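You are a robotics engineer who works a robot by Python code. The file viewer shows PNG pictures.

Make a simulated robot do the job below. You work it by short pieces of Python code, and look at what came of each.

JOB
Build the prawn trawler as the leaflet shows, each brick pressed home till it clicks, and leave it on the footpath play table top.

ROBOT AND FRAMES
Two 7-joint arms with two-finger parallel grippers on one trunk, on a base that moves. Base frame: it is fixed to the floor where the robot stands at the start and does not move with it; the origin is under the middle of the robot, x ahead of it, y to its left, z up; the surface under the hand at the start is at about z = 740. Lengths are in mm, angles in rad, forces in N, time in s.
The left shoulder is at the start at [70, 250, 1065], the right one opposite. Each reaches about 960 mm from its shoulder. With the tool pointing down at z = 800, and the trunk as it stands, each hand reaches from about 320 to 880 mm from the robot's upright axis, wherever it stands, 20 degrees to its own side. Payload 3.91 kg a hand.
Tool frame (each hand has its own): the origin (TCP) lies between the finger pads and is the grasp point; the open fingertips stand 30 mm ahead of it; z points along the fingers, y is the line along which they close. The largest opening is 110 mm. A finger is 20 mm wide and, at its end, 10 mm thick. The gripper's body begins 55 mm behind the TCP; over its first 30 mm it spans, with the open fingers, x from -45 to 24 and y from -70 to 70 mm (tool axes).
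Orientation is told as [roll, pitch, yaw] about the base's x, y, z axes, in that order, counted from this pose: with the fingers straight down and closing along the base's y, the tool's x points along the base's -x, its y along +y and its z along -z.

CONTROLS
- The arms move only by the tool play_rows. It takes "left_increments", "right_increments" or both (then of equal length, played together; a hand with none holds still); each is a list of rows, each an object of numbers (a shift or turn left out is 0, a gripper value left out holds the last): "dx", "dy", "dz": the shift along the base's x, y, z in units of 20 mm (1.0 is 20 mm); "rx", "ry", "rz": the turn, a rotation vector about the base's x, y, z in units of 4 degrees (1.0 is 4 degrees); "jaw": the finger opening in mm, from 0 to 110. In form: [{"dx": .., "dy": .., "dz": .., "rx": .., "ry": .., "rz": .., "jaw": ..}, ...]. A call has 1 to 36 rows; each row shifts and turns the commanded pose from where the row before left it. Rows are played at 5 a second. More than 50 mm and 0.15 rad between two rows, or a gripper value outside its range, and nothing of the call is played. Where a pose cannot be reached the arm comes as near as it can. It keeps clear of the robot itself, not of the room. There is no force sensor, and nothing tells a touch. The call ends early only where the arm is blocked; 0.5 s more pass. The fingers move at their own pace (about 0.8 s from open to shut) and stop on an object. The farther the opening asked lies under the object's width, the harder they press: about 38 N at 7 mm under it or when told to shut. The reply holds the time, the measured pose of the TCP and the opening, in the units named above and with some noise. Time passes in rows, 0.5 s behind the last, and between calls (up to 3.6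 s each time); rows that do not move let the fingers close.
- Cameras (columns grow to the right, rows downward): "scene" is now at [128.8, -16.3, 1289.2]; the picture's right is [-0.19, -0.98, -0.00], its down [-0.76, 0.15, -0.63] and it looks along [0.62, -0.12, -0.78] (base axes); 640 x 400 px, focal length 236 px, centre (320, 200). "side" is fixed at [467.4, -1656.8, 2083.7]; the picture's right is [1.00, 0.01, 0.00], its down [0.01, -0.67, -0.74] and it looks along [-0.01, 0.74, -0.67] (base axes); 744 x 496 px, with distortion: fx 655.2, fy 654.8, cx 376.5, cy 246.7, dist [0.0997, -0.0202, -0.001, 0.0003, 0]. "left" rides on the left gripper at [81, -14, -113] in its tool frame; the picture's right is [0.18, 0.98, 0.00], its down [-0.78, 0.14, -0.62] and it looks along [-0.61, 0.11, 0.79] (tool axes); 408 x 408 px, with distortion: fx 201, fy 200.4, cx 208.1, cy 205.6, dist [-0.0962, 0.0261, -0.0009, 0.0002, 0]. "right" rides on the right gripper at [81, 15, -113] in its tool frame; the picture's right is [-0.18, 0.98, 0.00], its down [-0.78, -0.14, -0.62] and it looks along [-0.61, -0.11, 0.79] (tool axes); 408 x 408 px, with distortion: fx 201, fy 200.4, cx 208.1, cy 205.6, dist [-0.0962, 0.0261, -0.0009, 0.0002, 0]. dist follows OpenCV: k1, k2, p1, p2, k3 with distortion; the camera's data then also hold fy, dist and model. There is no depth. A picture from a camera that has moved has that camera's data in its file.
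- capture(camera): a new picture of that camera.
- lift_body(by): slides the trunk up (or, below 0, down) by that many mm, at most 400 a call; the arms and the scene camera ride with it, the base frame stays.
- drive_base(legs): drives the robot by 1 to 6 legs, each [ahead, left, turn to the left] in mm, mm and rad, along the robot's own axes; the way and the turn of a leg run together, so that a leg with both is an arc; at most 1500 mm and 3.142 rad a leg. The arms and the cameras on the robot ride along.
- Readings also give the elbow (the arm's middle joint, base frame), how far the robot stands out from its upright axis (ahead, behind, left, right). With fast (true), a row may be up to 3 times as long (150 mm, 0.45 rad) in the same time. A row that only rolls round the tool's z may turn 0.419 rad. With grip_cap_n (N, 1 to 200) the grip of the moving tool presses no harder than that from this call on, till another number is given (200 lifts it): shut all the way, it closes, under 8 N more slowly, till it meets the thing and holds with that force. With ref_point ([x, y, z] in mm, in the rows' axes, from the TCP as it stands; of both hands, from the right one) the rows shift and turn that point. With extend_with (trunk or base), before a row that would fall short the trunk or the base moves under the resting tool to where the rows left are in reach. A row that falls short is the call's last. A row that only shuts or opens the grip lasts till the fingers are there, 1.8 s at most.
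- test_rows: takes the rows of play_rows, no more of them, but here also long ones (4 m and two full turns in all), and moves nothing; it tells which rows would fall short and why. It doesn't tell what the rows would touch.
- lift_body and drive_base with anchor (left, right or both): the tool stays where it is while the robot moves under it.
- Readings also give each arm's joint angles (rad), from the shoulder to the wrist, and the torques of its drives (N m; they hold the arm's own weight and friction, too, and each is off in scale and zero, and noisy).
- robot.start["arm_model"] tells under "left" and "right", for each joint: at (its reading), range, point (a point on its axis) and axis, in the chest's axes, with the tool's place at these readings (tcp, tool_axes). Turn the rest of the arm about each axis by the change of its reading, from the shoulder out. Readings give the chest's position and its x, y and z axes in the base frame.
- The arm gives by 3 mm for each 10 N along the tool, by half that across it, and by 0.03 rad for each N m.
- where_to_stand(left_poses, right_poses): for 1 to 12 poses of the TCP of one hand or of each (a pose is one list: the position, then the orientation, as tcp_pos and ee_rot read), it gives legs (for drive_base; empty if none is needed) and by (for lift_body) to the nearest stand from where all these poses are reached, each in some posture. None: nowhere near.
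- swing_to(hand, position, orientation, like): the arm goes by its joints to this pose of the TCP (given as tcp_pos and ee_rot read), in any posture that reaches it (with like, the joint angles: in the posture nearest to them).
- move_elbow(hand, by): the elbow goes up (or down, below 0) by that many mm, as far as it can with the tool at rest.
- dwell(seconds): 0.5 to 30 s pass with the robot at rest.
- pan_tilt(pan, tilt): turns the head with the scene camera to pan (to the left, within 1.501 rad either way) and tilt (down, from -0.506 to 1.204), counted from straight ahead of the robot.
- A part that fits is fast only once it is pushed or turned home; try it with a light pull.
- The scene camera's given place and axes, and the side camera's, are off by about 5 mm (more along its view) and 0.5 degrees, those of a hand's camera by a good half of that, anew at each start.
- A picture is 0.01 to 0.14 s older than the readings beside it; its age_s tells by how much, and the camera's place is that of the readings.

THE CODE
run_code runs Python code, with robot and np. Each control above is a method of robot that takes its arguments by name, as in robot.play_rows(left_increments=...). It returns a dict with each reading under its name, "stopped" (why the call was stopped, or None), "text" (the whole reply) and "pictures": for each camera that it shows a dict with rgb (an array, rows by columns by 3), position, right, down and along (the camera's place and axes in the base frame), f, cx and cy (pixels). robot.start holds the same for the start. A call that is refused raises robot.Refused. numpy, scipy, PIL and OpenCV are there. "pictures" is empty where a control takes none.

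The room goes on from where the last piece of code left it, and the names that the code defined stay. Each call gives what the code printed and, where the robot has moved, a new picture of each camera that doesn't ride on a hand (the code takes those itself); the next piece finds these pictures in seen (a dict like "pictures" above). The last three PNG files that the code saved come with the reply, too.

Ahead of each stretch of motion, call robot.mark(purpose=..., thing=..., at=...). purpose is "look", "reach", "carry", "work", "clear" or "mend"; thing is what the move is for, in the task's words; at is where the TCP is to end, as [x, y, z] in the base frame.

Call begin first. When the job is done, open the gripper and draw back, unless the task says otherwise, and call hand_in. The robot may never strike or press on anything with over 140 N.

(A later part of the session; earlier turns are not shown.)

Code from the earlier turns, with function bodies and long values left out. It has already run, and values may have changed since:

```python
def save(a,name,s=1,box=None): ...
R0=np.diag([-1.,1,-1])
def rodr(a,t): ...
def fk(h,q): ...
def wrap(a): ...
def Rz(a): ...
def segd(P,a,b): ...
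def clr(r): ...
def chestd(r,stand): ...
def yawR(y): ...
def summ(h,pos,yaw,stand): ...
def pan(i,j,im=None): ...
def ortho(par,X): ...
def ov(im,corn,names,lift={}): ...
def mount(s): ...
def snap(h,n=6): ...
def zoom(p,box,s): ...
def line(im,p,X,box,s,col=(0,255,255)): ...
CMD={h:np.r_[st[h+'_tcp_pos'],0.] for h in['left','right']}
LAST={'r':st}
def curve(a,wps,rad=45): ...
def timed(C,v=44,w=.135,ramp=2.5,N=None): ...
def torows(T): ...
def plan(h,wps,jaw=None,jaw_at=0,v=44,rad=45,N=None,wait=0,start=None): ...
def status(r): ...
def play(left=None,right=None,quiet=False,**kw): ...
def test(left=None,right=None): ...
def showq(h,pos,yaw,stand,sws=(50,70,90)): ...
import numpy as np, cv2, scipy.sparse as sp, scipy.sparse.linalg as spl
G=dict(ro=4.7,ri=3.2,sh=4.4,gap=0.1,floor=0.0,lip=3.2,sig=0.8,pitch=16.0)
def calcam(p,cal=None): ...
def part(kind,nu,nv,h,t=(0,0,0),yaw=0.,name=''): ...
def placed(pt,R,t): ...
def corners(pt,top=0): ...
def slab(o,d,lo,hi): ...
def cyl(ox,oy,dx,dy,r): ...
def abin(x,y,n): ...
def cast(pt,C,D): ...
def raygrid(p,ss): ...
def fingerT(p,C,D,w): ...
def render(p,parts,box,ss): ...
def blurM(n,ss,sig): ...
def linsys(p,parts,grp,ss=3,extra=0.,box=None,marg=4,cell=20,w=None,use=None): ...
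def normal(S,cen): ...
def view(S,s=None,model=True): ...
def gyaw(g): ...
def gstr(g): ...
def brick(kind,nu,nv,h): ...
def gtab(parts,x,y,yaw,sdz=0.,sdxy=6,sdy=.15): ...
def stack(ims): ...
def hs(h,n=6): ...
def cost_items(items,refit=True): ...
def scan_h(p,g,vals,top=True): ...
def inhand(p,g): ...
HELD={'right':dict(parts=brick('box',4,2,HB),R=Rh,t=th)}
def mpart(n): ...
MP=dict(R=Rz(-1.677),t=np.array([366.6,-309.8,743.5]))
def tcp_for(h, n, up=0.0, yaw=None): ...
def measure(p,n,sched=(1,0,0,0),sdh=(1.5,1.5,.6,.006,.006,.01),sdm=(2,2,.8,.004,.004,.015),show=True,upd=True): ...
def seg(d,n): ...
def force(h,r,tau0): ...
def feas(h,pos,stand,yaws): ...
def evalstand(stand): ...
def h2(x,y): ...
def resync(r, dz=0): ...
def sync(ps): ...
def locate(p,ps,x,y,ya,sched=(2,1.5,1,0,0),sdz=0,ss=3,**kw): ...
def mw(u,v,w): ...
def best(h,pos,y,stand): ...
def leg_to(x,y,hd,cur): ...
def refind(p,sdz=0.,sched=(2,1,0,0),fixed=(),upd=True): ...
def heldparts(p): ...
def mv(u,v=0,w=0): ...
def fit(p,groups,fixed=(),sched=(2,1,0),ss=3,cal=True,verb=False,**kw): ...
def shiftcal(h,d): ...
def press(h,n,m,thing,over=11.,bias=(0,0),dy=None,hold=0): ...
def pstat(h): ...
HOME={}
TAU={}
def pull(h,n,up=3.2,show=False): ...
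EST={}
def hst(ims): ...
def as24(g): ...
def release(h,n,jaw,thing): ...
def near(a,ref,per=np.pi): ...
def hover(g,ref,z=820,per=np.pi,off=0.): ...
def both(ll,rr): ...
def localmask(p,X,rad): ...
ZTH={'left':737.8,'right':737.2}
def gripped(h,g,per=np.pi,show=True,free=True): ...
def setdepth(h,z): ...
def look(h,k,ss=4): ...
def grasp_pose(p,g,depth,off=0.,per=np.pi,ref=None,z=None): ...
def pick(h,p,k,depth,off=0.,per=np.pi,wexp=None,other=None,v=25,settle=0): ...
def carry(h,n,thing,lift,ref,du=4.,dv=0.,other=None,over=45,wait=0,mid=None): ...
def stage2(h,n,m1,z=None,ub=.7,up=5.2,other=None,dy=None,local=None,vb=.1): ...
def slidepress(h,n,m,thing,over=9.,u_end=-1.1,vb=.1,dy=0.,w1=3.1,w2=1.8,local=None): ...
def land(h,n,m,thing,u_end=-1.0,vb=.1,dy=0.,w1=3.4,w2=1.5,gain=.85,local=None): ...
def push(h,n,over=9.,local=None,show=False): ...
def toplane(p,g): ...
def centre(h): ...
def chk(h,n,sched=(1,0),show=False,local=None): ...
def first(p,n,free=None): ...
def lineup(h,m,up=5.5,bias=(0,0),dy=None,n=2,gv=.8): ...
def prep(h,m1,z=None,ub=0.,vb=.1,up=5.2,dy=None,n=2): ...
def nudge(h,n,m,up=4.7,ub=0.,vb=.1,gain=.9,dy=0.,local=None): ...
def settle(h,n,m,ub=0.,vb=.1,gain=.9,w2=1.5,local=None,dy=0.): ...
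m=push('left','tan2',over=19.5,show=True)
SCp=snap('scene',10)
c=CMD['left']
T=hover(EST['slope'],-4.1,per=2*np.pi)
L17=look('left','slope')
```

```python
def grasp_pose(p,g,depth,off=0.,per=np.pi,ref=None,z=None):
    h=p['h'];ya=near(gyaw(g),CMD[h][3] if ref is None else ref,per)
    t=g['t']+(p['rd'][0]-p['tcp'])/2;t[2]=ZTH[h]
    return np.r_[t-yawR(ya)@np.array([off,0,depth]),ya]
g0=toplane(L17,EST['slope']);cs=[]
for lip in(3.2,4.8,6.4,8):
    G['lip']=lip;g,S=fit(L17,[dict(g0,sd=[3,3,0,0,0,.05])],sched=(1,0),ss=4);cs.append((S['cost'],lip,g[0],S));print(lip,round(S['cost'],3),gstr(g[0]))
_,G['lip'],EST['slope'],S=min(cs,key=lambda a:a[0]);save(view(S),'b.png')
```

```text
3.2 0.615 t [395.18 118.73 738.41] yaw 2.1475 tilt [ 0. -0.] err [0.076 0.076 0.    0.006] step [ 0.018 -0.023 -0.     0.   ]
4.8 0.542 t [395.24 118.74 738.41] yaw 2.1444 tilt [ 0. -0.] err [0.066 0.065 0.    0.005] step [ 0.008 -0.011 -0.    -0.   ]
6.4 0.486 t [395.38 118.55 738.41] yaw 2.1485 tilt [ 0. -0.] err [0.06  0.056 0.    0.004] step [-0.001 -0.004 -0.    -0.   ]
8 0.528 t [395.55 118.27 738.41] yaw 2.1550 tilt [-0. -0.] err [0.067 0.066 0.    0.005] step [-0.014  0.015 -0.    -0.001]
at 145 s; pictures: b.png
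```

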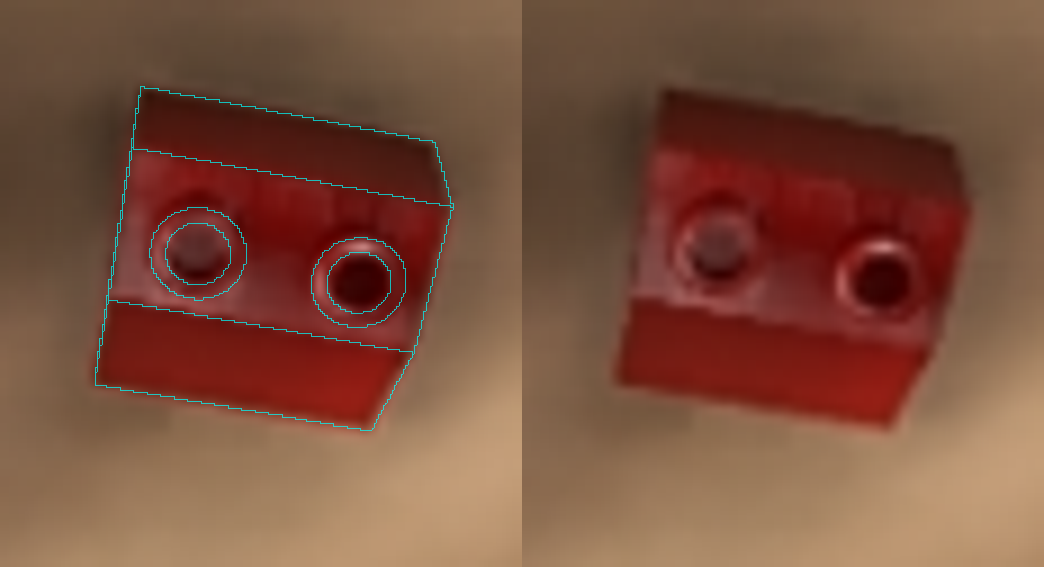

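```python
L18=pick('left',L17,'slope',36.0,off=-2.0,per=2*np.pi)
H=HELD['left'];setdepth('left',H['kin']-.2);centre('left');print(H['t']);assert H['t'][0]>-4.6
c=CMD['right'];rr=plan('right',[c+[0,0,60,0],(570,-480,875,1.48)],rad=45)
m1=carry('left','slope','red slope brick',865,-1.66,du=4.5,over=40,other=rr)
```

```text
[396.90321031 116.37474498 773.8         -4.1346696 ]
left tcp [396.4, 118.0, 774.2] err [-0.5  1.6  0.4] above home 0.4 rot [0.003, 0.0, 2.148] w 30.8 F [ 1.3 -3.5 -2.9] t 147.4
cam-derived tcp [395.19 118.13 774.2 ] [ 3.6000e-03 -6.0000e-04  2.1473e+00] cmd [396.903 116.375 773.8    -4.135]
in hand [ 0.94 -0.12 34.89] kinematic depth 36.40 yaw 0.0277 t [395.68 117.36 739.31] yaw 2.1751 tilt [-0. -0.] err [0.176 0.187 0.388 0.005] step [-0.017  0.007 -0.022  0.   ] rms 6.9
[9.67699220e-02 3.00000000e-02 3.62011599e+01]
hover [ 356.93797135 -373.5002438   828.40115994   -1.69092554]
every row is in reach 23 5
left tcp [356.0, -370.0, 828.7] err [-0.9  3.5  0.3] rot [0.001, -0.002, -1.694] w 30.4 q [ 1.45 -0.35 -1.79  1.36  1.5  -1.36  0.18] elb [ 446.  -15. 1092.]
right tcp [570.3, -482.7, 873.5] err [ 0.3 -2.7 -1.5] rot [-0.002, 0.006, 1.479] w 30.2 q [ 1.63  0.9  -1.86  1.58  1.6  -1.33 -0.96] elb [ 246. -642. 1151.]
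t 153.0 chest [0.3, -48.2, 1143.0] base [-0.8, -42.9, -0.141] stopped None
cam-derived tcp [ 355.9  -369.21  828.56] [ 0.0037 -0.0025 -1.6922] cmd [ 356.938 -373.5    828.401   -1.691]
held [ 0.37 -0.   36.2 ] was [1.00e-01 3.00e-02 3.62e+01] err [0.   0.08 0.  ] step [ 0.    0.01 -0.  ]
model t [ 364.51 -304.2   744.97] yaw -1.6642 tilt [-0. -0.] err [0.01  0.009 0.038 0.   ] step [-0.005  0.009  0.018 -0.   ]
off home (u,v,w) [ 1.25 -2.38  8.99] yaw -0.0002 tilt [-0.0019 -0.    ] rms 14.3
depths: kin 36.40 pick 34.89 hover 36.20
at 153 s; pictures: scene, side, g.png, m.png
```

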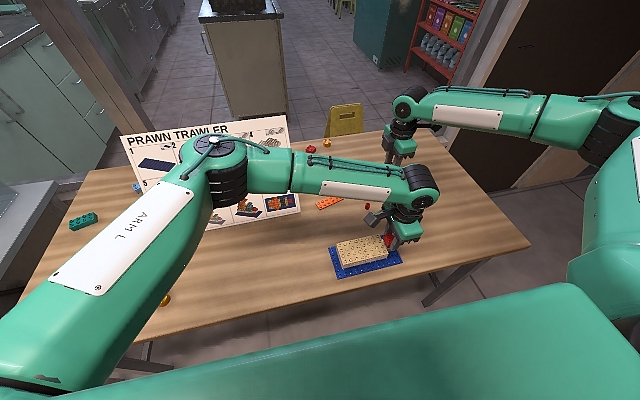

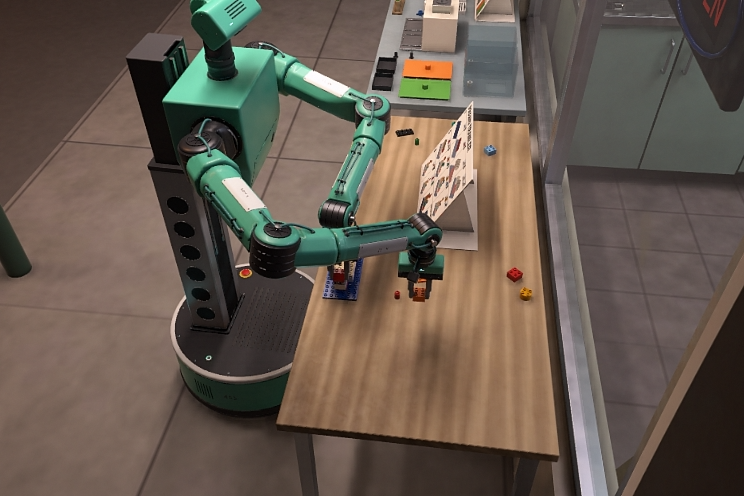

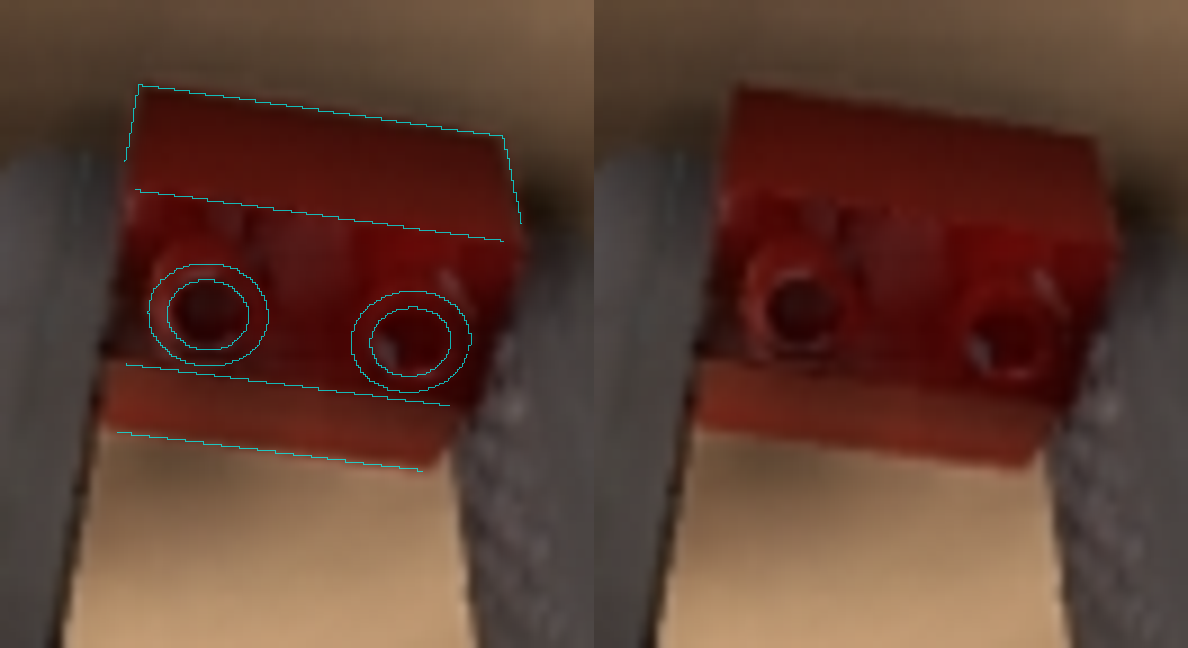

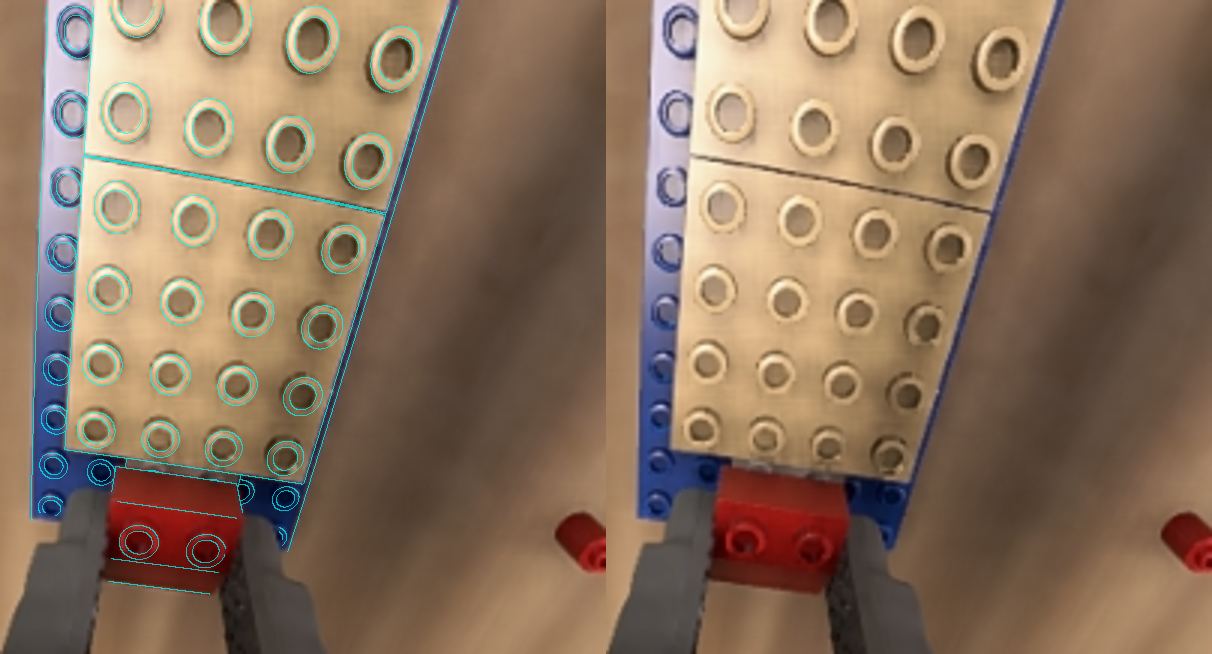

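```python
p=m1['p']
m1=measure(localmask(p,mw(56,0,50),70),'slope',sched=(1,0),sdh=(1.5,1.5,0,0,0,.04),sdm=(3,3,1.5,0,0,.015),upd=False);m1['p']=p
Rh,th=inhand(p,m1['gh']);print(np.arctan2(*(R0@Rh)[1::-1,0]))
m2=measure(localmask(p,mw(56,0,50),70),'slope',sched=(1,0),sdh=(1.5,1.5,2,.03,.03,.04),sdm=(3,3,1.5,0,0,.015),upd=False,show=False)
save(np.hstack([zoom(L18,(180,140,255,225),9),zoom(p,(180,140,255,225),9)]),'a.png')
```

```text
held [ 0.36  0.14 36.2 ] was [1.00e-01 3.00e-02 3.62e+01] err [0.11 0.07 0.  ] step [-0.  0. -0.]
model t [ 364.43 -304.19  744.91] yaw -1.6629 tilt [-0. -0.] err [0.032 0.047 0.117 0.001] step [ 0.    -0.    -0.005  0.   ]
off home (u,v,w) [ 1.26 -2.24  9.05] yaw -0.0105 tilt [-0.0019  0.    ] rms 12.7
0.018767036933325428
held [ 0.59  0.34 35.68] was [1.00e-01 3.00e-02 3.62e+01] err [0.24 0.31 0.48] step [0.01 0.01 0.02]
model t [ 364.43 -304.2   744.91] yaw -1.6630 tilt [-0. -0.] err [0.032 0.047 0.116 0.001] step [ 0.001 -0.001 -0.006 -0.   ]
off home (u,v,w) [ 1.03 -2.03  9.57] yaw -0.0015 tilt [-0.0108 -0.0096] rms 12.6
at 153 s; pictures: m.png, a.png
```

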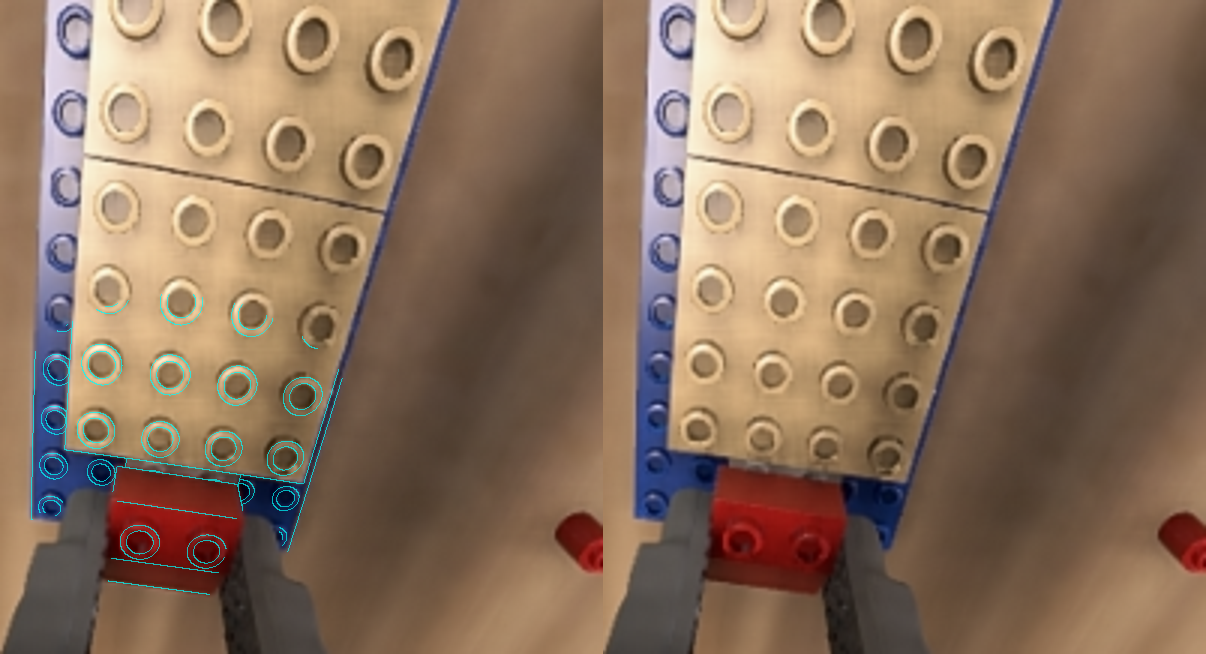

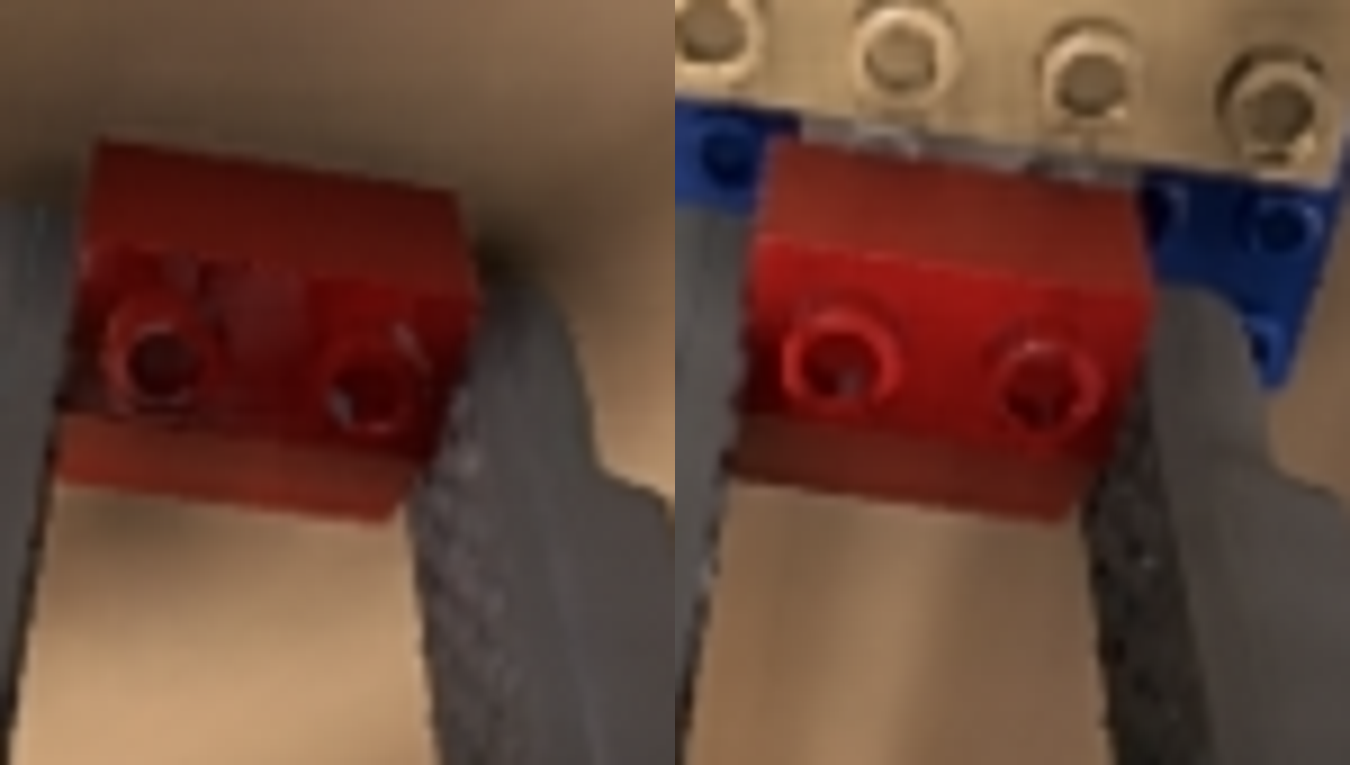

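```python
ll=prep('left',m1,ub=1.2,up=5.3,n=2,dy=-.008)+seg(mv(-1.2,0,0),1)
play(left=ll,quiet=True);TAU['left']=np.array(LAST['r']['left_joint torques'])
m=chk('left','slope',sched=(2,1,0))
```

```text
cam-derived tcp [ 357.07 -369.35  824.06] [ 5.0000e-04 -1.9000e-03 -1.6846e+00] cmd [ 358.916 -372.417  824.654   -1.683]
held [ 0.45  0.13 36.2 ] was [ 0.36  0.14 36.2 ] err [0.   0.08 0.  ] step [ 0.   -0.01 -0.  ]
model t [ 363.44 -304.5   744.78] yaw -1.6655 tilt [0. 0.] err [0.01  0.008 0.035 0.   ] step [0.    0.    0.001 0.   ]
off home (u,v,w) [ 0.79 -0.06  4.68] yaw -0.0004 tilt [-0.0012  0.0032] rms 13.9
at 154 s; pictures: scene, side
```

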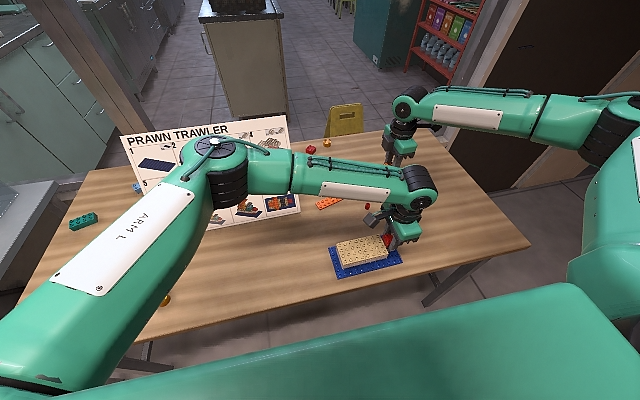

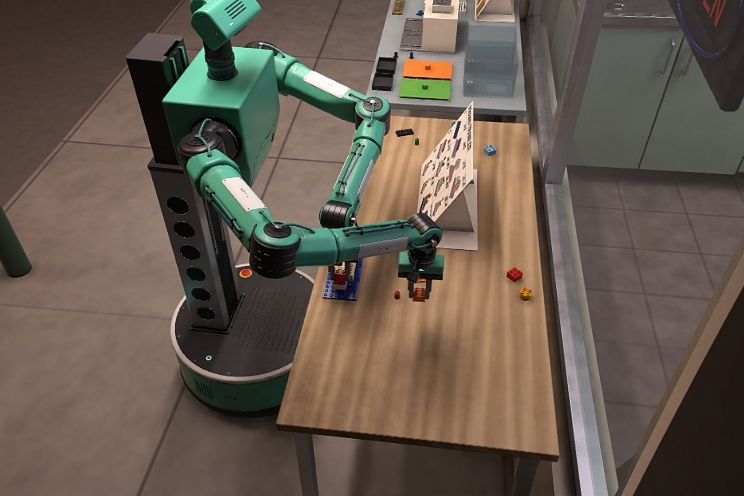

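```python
robot.mark(purpose='work',thing='red slope brick',at=[358,-369,819])
def slide_down(h,n,m,ub,vb=.1,w1=4.9,w2=1.5,gain=.9,local=None,dy=0.):
    rel=m['rel'];HOME[h]=CMD[h][2]-rel[2]
    play(**{h:seg(mv(ub-rel[0],(vb-rel[1])*gain,w1-rel[2])+[0,0,0,-dy],1)+[dict(dx=0.)]+seg([0,0,w2-w1,0],2)},quiet=True);pstat(h)
    return chk(h,n,sched=(2,1,0),local=local)
m=slide_down('left','slope',m,ub=-.6,vb=.15)
```

```text
left tcp [358.3, -368.9, 821.5] err [-0.9  2.2  0. ] above home 1.5 rot [-0.001, -0.002, -1.685] w 30.4 F [-0.2  0.6  0.6] t 154.9
cam-derived tcp [ 357.45 -367.89  822.06] [ 6.0000e-04 -3.0000e-03 -1.6861e+00] cmd [ 359.232 -371.051  821.477   -1.683]
held [ 0.77  0.09 36.2 ] was [ 0.36  0.14 36.2 ] err [0.   0.07 0.  ] step [ 0.   -0.02 -0.  ]
model t [ 363.61 -303.25  745.02] yaw -1.6683 tilt [0. 0.] err [0.01  0.008 0.033 0.   ] step [-0.  0.  0.  0.]
off home (u,v,w) [0.28 0.29 2.44] yaw 0.0009 tilt [-0.0024  0.003 ] rms 14.3
at 155 s; pictures: scene, side
```

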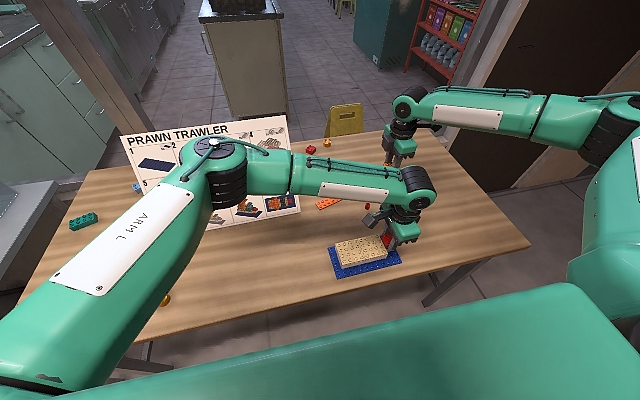

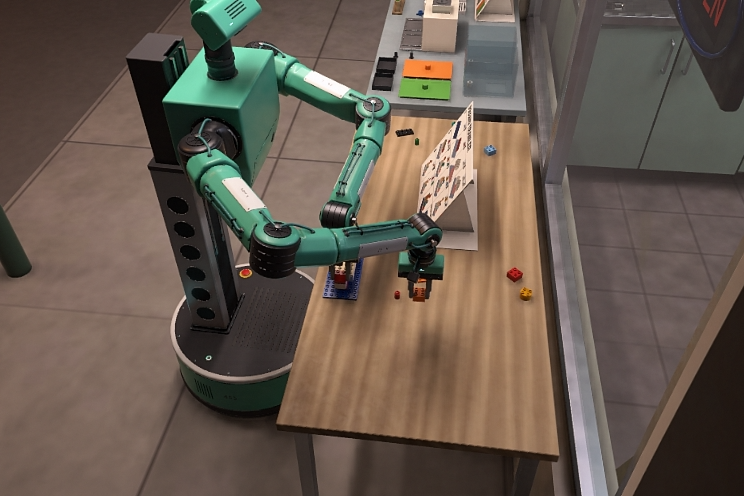

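```python
m=push('left','slope',over=8.5,show=True)
```

```text
left tcp [359.4, -367.9, 817.8] err [0.2 3.2 6.3] above home -2.2 rot [0.001, 0.001, -1.685] w 30.4 F [-1.4  5.5 16.8] t 155.7
cam-derived tcp [ 358.55 -367.88  818.18] [ 3.2000e-03  9.0000e-04 -1.6842e+00] cmd [ 359.232 -371.051  811.477   -1.683]
held [ 0.85  0.08 36.2 ] was [ 0.36  0.14 36.2 ] err [0.   0.07 0.  ] step [-0.   -0.02 -0.  ]
model t [ 364.78 -302.8   744.9 ] yaw -1.6658 tilt [ 0. -0.] err [0.009 0.008 0.032 0.   ] step [-0.     0.001  0.001  0.   ]
off home (u,v,w) [ 0.5   0.18 -1.32] yaw 0.0003 tilt [0.0015 0.0004] rms 13.7
at 156 s; pictures: scene, side, m.png
```

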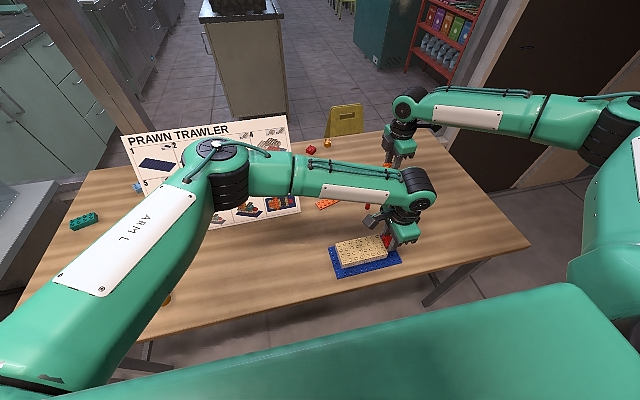

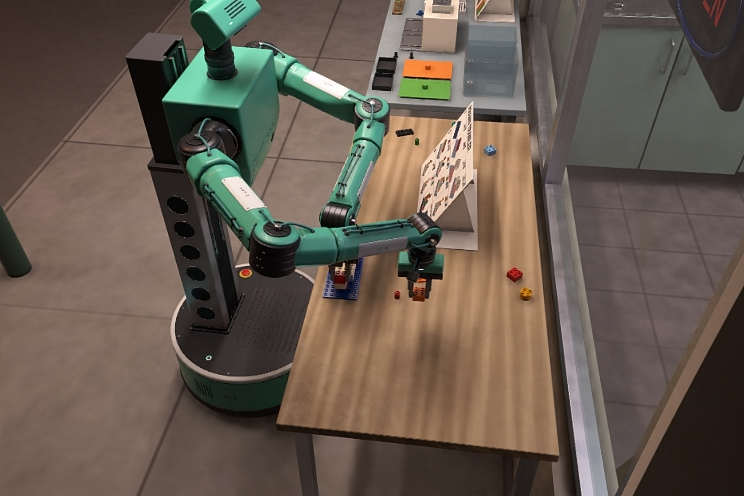

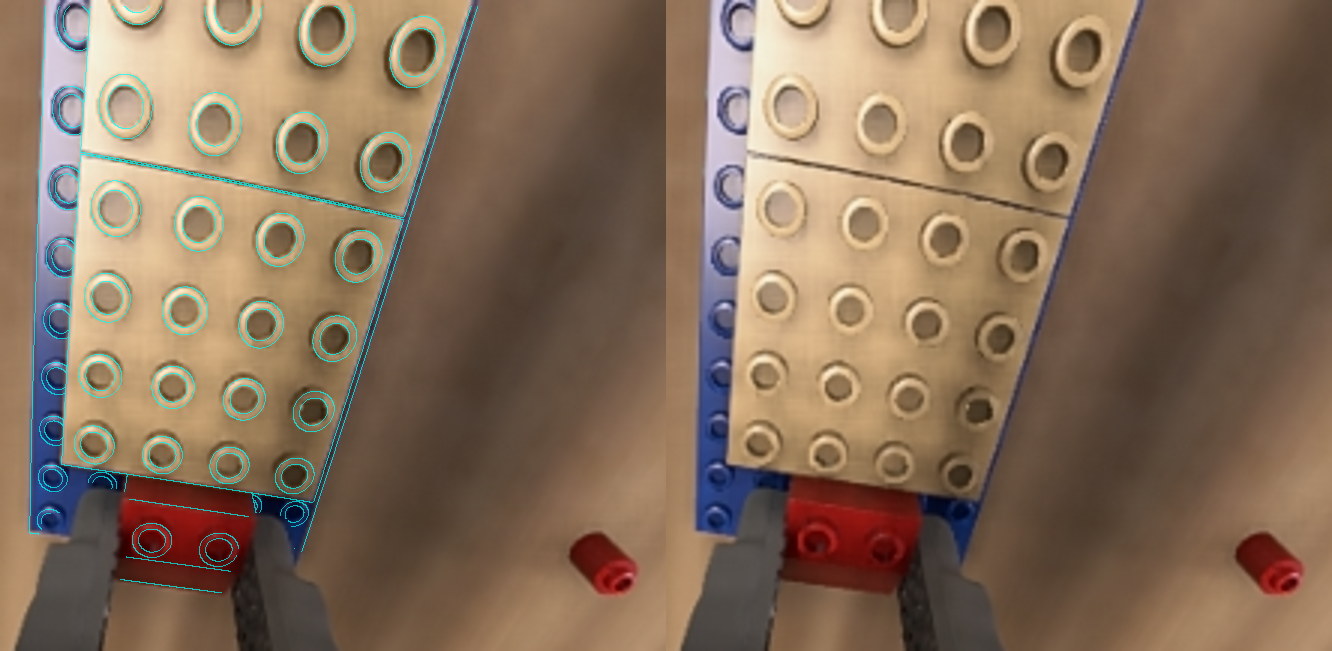

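```python
setdepth('left',35.1);HELD['left']['t'][:2]=[1.5,.05];HOME['left']-=1.2
m=pull('left','slope',up=2.6)
```

```text
left tcp [360.1, -368.1, 819.7] err [ 0.9  3.  -1.7] above home 0.9 rot [-0.001, -0.002, -1.685] w 30.4 F [-0.4  2.7 -0.7] t 156.7
cam-derived tcp [ 357.53 -367.08  820.66] [-1.2000e-03 -2.2000e-03 -1.6864e+00] cmd [ 359.232 -371.051  821.377   -1.683]
held [ 1.56 -0.08 35.1 ] was [ 1.5   0.05 35.1 ] err [0.12 0.07 0.  ] step [-0.01 -0.02 -0.  ]
model t [ 363.56 -302.35  746.56] yaw -1.6683 tilt [0.0058 0.0096] err [0.02  0.026 0.032 0.   ] step [0.002 0.006 0.01  0.   ]
off home (u,v,w) [-0.08  0.02 -0.04] yaw 0.0011 tilt [0.0086 0.    ] rms 13.7
at 157 s; pictures: scene, side
```

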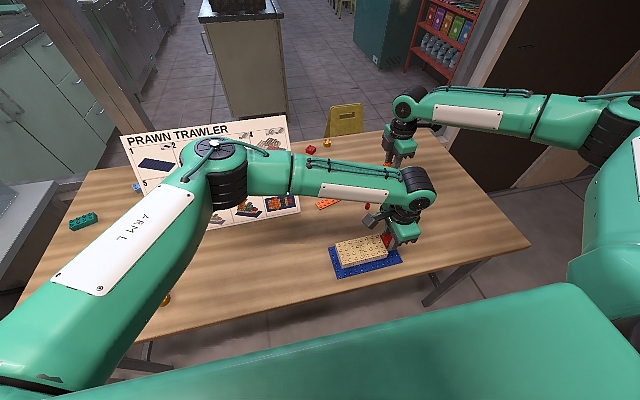

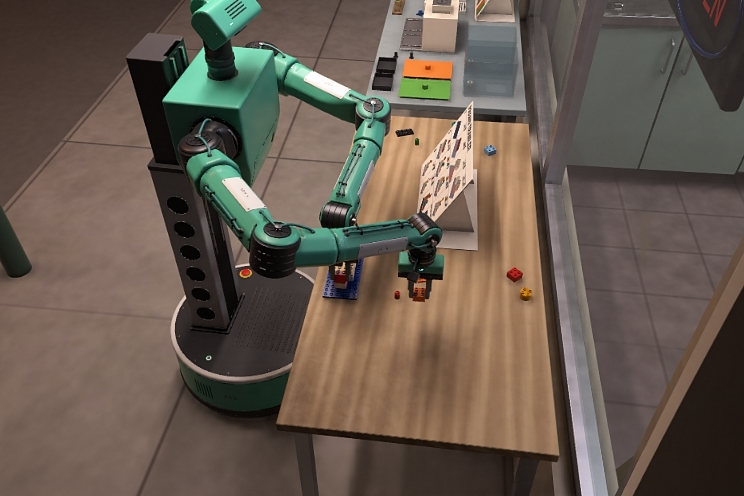

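```python
release('left','slope',60,'red slope brick')
setdepth('right',39.8);centre('right')
c=CMD['left'];TL_=hover(EST['teal'],0.);print(TL_)
ll=plan('left',[c+[0,0,55,0],(520,330,885,-.35),TL_+[-20,-10,40,0],TL_],rad=60,jaw=86,jaw_at=6)
T=tcp_for('right','or',10,yaw=1.47)+mv(2.5);print(T)
rr=plan('right',[T+mv(8,0,42),T],rad=35,wait=10)
robot.mark(purpose='carry',thing='orange 2x2 brick',at=[float(x) for x in T[:3]-[0,0,10]])
both(ll,rr)
p=hs('right');m1=first(p,'or');m1['p']=p
L19=look('left','teal')
```

```text
[7.57842655e+02 4.74141703e+02 8.20000000e+02 2.22758387e-01]
[ 369.19521246 -244.20042824  838.4           1.47980951]
every row is in reach 27 21
left tcp [756.2, 477.1, 819.9] err [-1.6  3.  -0.1] rot [0.003, 0.0, 0.218] w 85.5 q [ 1.47  0.94 -1.82  0.82  1.75 -1.29  0.23] elb [ 399.  460. 1107.]
right tcp [369.2, -246.1, 838.1] err [ 0.  -1.9 -0.3] rot [-0.002, 0.006, 1.48] w 30.2 q [ 1.54  0.72 -1.91  2.28  1.31 -1.32 -0.04] elb [ 300. -597. 1125.]
t 164.3 chest [0.1, -45.5, 1143.2] base [-0.8, -42.9, -0.141] stopped None
cam-derived tcp [ 368.96 -243.83  838.56] [-5.0000e-04  6.8000e-03  1.4799e+00] cmd [ 369.195 -244.2    838.4      1.48 ]
held [-3.05 -0.07 39.8 ] was [-3.08 -0.07 39.8 ] err [0.   0.04 0.  ] step [ 0.    0.01 -0.  ]
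model t [ 364.9  -301.97  744.01] yaw -1.6655 tilt [-0.  0.] err [0.013 0.013 0.049 0.   ] step [-0.  0.  0. -0.]
off home (u,v,w) [ 2.95 -1.38  9.93] yaw -0.0027 tilt [ 0.0002 -0.0003] rms 12.4
depths: kin 39.87 pick 40.31 hover 39.80
cam-derived tcp [755.45 476.47 821.22] [0.0016 0.0013 0.2183] cmd [7.57843e+02 4.74142e+02 8.20000e+02 2.23000e-01]
t [756.8  470.78 738.89] yaw 0.2414 tilt [-0.  0.] err [0.08  0.043 0.186 0.001] step [-0.007 -0.001  0.017  0.   ] rms 8.6
at 164 s; pictures: scene, side, m.png, b.png
```

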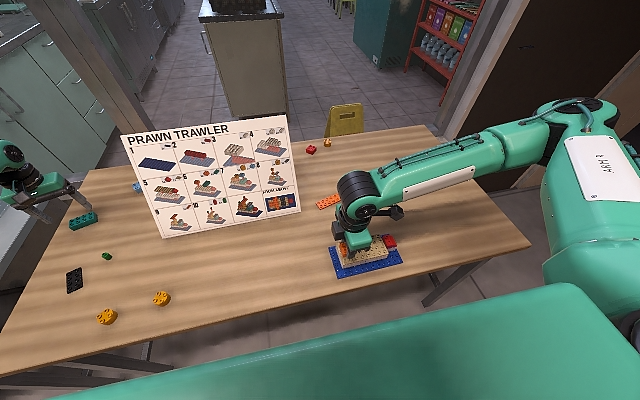

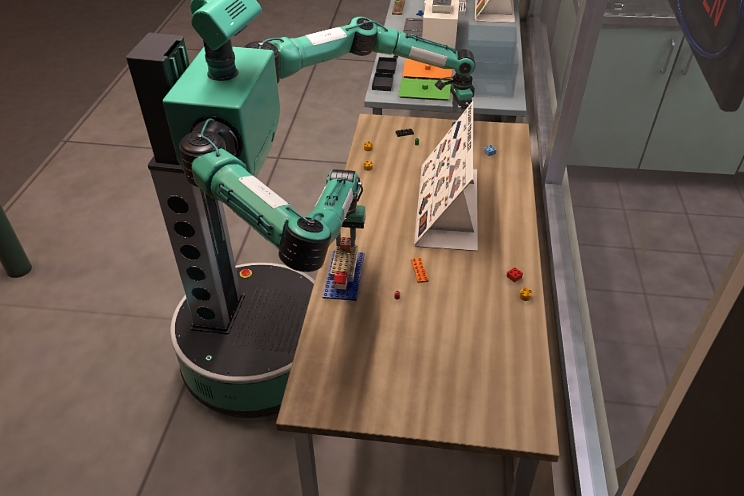

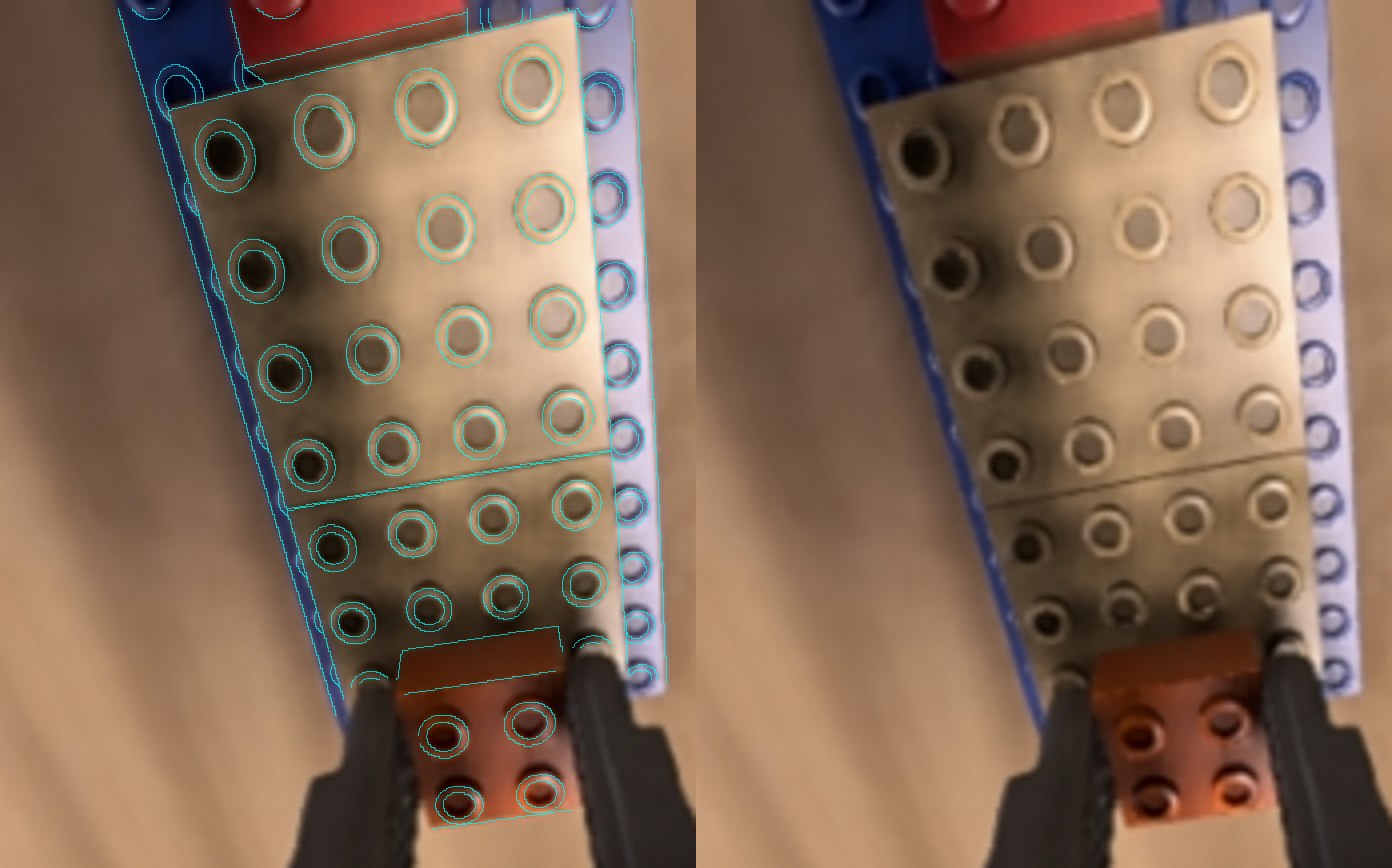

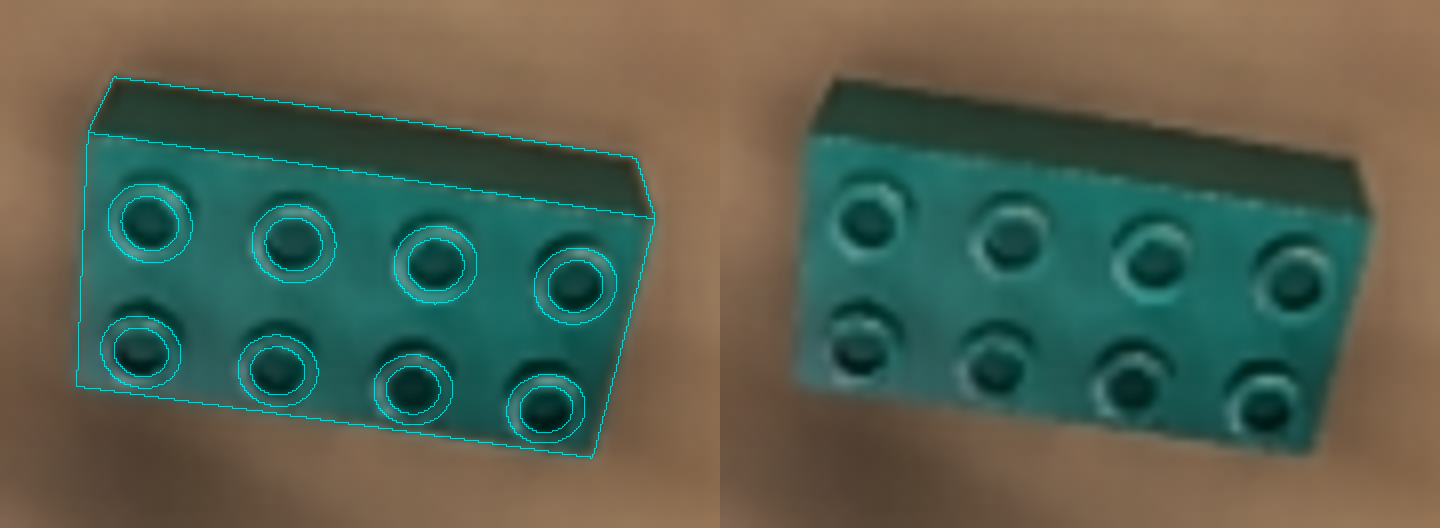

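```python
rr=prep('right',m1,ub=-0.1,n=3,up=5.4)
L20=pick('left',L19,'teal',36.5,off=1.0,other=rr)
TAU['right']=np.array(LAST['r']['right_joint torques'])
m=chk('right','or',sched=(2,1,0))
```

```text
[7.58145395e+02 4.71334643e+02 7.74300000e+02 2.41362343e-01]
left tcp [759.6, 473.9, 775.2] err [1.5 2.6 0.9] above home 0.9 rot [0.002, -0.004, 0.237] w 62.5 F [ 2.5 -1.2 -1.2] t 167.2
cam-derived tcp [758.48 475.04 774.61] [-0.0009 -0.0052  0.2379] cmd [7.58145e+02 4.71335e+02 7.74300e+02 2.41000e-01]
in hand [ 0.74  0.13 36.54] kinematic depth 37.10 yaw 0.0061 t [757.92 475.   738.06] yaw 0.2440 tilt [-0.  0.] err [0.077 0.044 0.14  0.001] step [0.004 0.001 0.018 0.   ] rms 8.0
cam-derived tcp [ 370.46 -242.58  832.7 ] [-9.0000e-04  6.4000e-03  1.4804e+00] cmd [ 370.668 -241.277  833.872    1.478]
held [-3.07 -0.07 39.8 ] was [-3.05 -0.07 39.8 ] err [0.   0.04 0.  ] step [-0.    0.02 -0.  ]
model t [ 364.14 -303.45  743.35] yaw -1.6647 tilt [-0.  0.] err [0.012 0.012 0.048 0.   ] step [0.    0.004 0.005 0.   ]
off home (u,v,w) [-0.01  0.68  4.73] yaw -0.0029 tilt [ 0.0006 -0.0007] rms 12.2
at 167 s; pictures: scene, side, g.png
```

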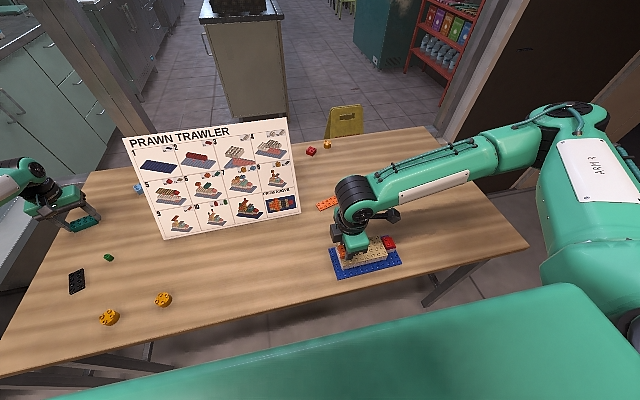

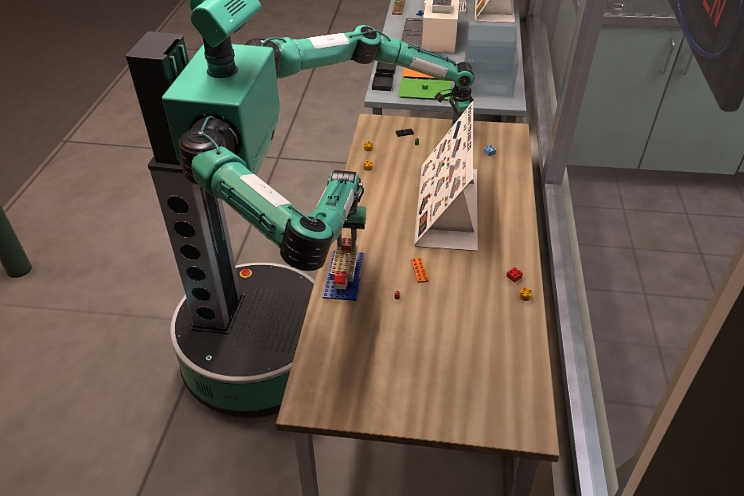

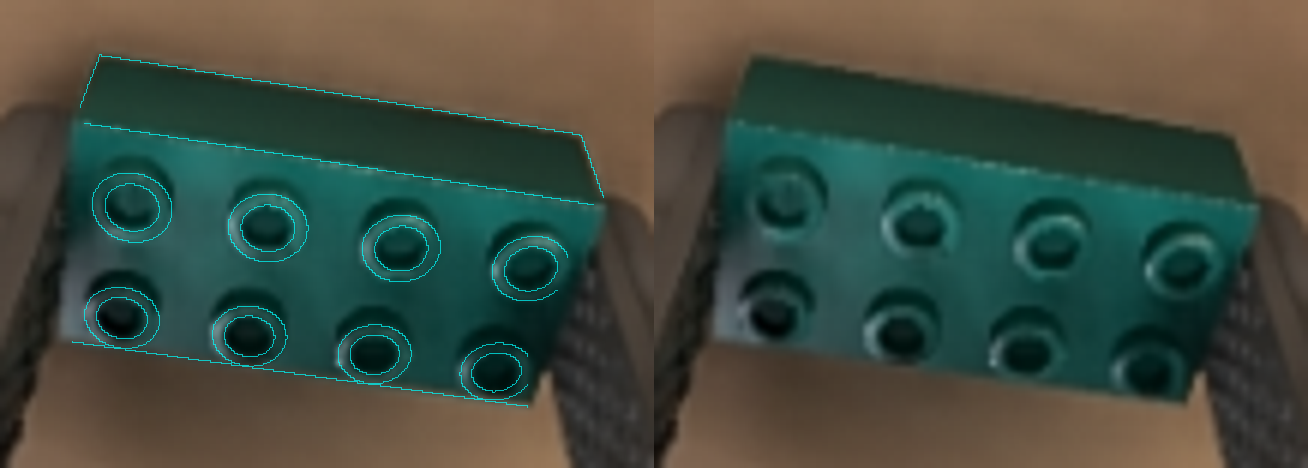

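```python
robot.mark(purpose='work',thing='orange 2x2 brick',at=[370,-242,828])
m=slide_down('right','or',m,ub=-.1,vb=.1,w1=4.6)
if m['rel'][2]<3.45 and abs(m['rel'][1]-.1)<.35 and abs(m['rel'][0])<.7:
    m=push('right','or',over=8.5,show=True)
```

```text
right tcp [370.3, -243.5, 831.5] err [ 0.1 -2.4  0.9] above home 2.4 rot [-0.002, 0.005, 1.478] w 30.2 F [-0.   0.1  6.1] t 168.1
cam-derived tcp [ 370.94 -242.43  832.35] [-0.0017  0.0072  1.478 ] cmd [ 370.156 -241.141  830.642    1.478]
held [-3.08 -0.07 39.8 ] was [-3.05 -0.07 39.8 ] err [0.   0.04 0.  ] step [-0.    0.02 -0.  ]
model t [ 364.99 -303.08  743.85] yaw -1.6687 tilt [-0.  0.] err [0.012 0.012 0.047 0.   ] step [ 0.     0.001  0.007 -0.   ]
off home (u,v,w) [0.26 0.12 3.88] yaw -0.0014 tilt [-0.0002 -0.0015] rms 12.5
at 168 s; pictures: scene, side
```

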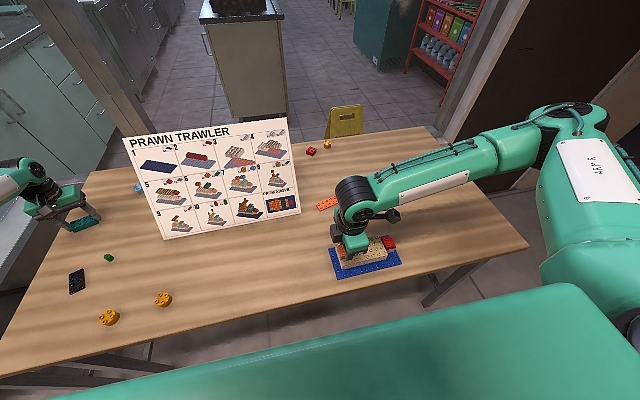

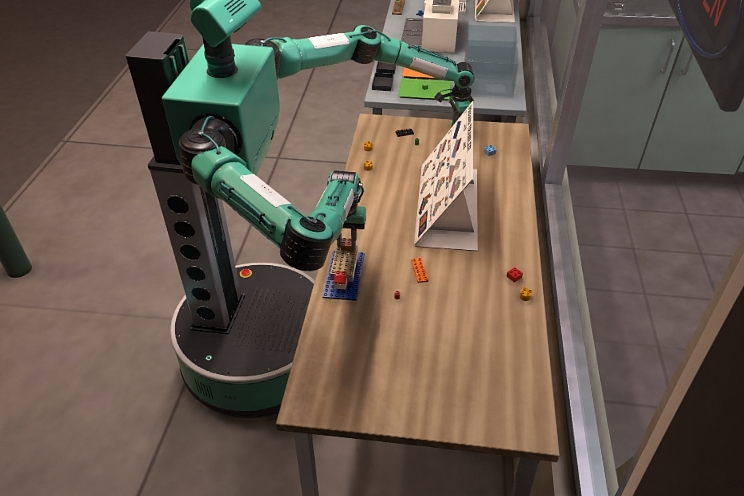

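```python
m=push('right','or',over=8.0,show=True)
```

```text
right tcp [371.9, -244.0, 830.2] err [ 1.7 -2.9  9.1] above home 1.1 rot [-0.002, 0.005, 1.478] w 30.2 F [ 0.8 -2.7 23.9] t 169.0
cam-derived tcp [ 369.61 -241.45  829.2 ] [-1.2000e-03  5.2000e-03  1.4804e+00] cmd [ 370.156 -241.141  821.142    1.478]
held [-3.1  -0.07 39.8 ] was [-3.05 -0.07 39.8 ] err [0.   0.04 0.  ] step [-0.    0.01 -0.  ]
model t [ 363.77 -302.07  744.18] yaw -1.6659 tilt [-0.  0.] err [0.012 0.012 0.045 0.   ] step [-0.001  0.003  0.005 -0.   ]
off home (u,v,w) [0.2  0.16 0.41] yaw -0.0018 tilt [ 0.0017 -0.001 ] rms 12.2
at 169 s; pictures: scene, side, m.png
```

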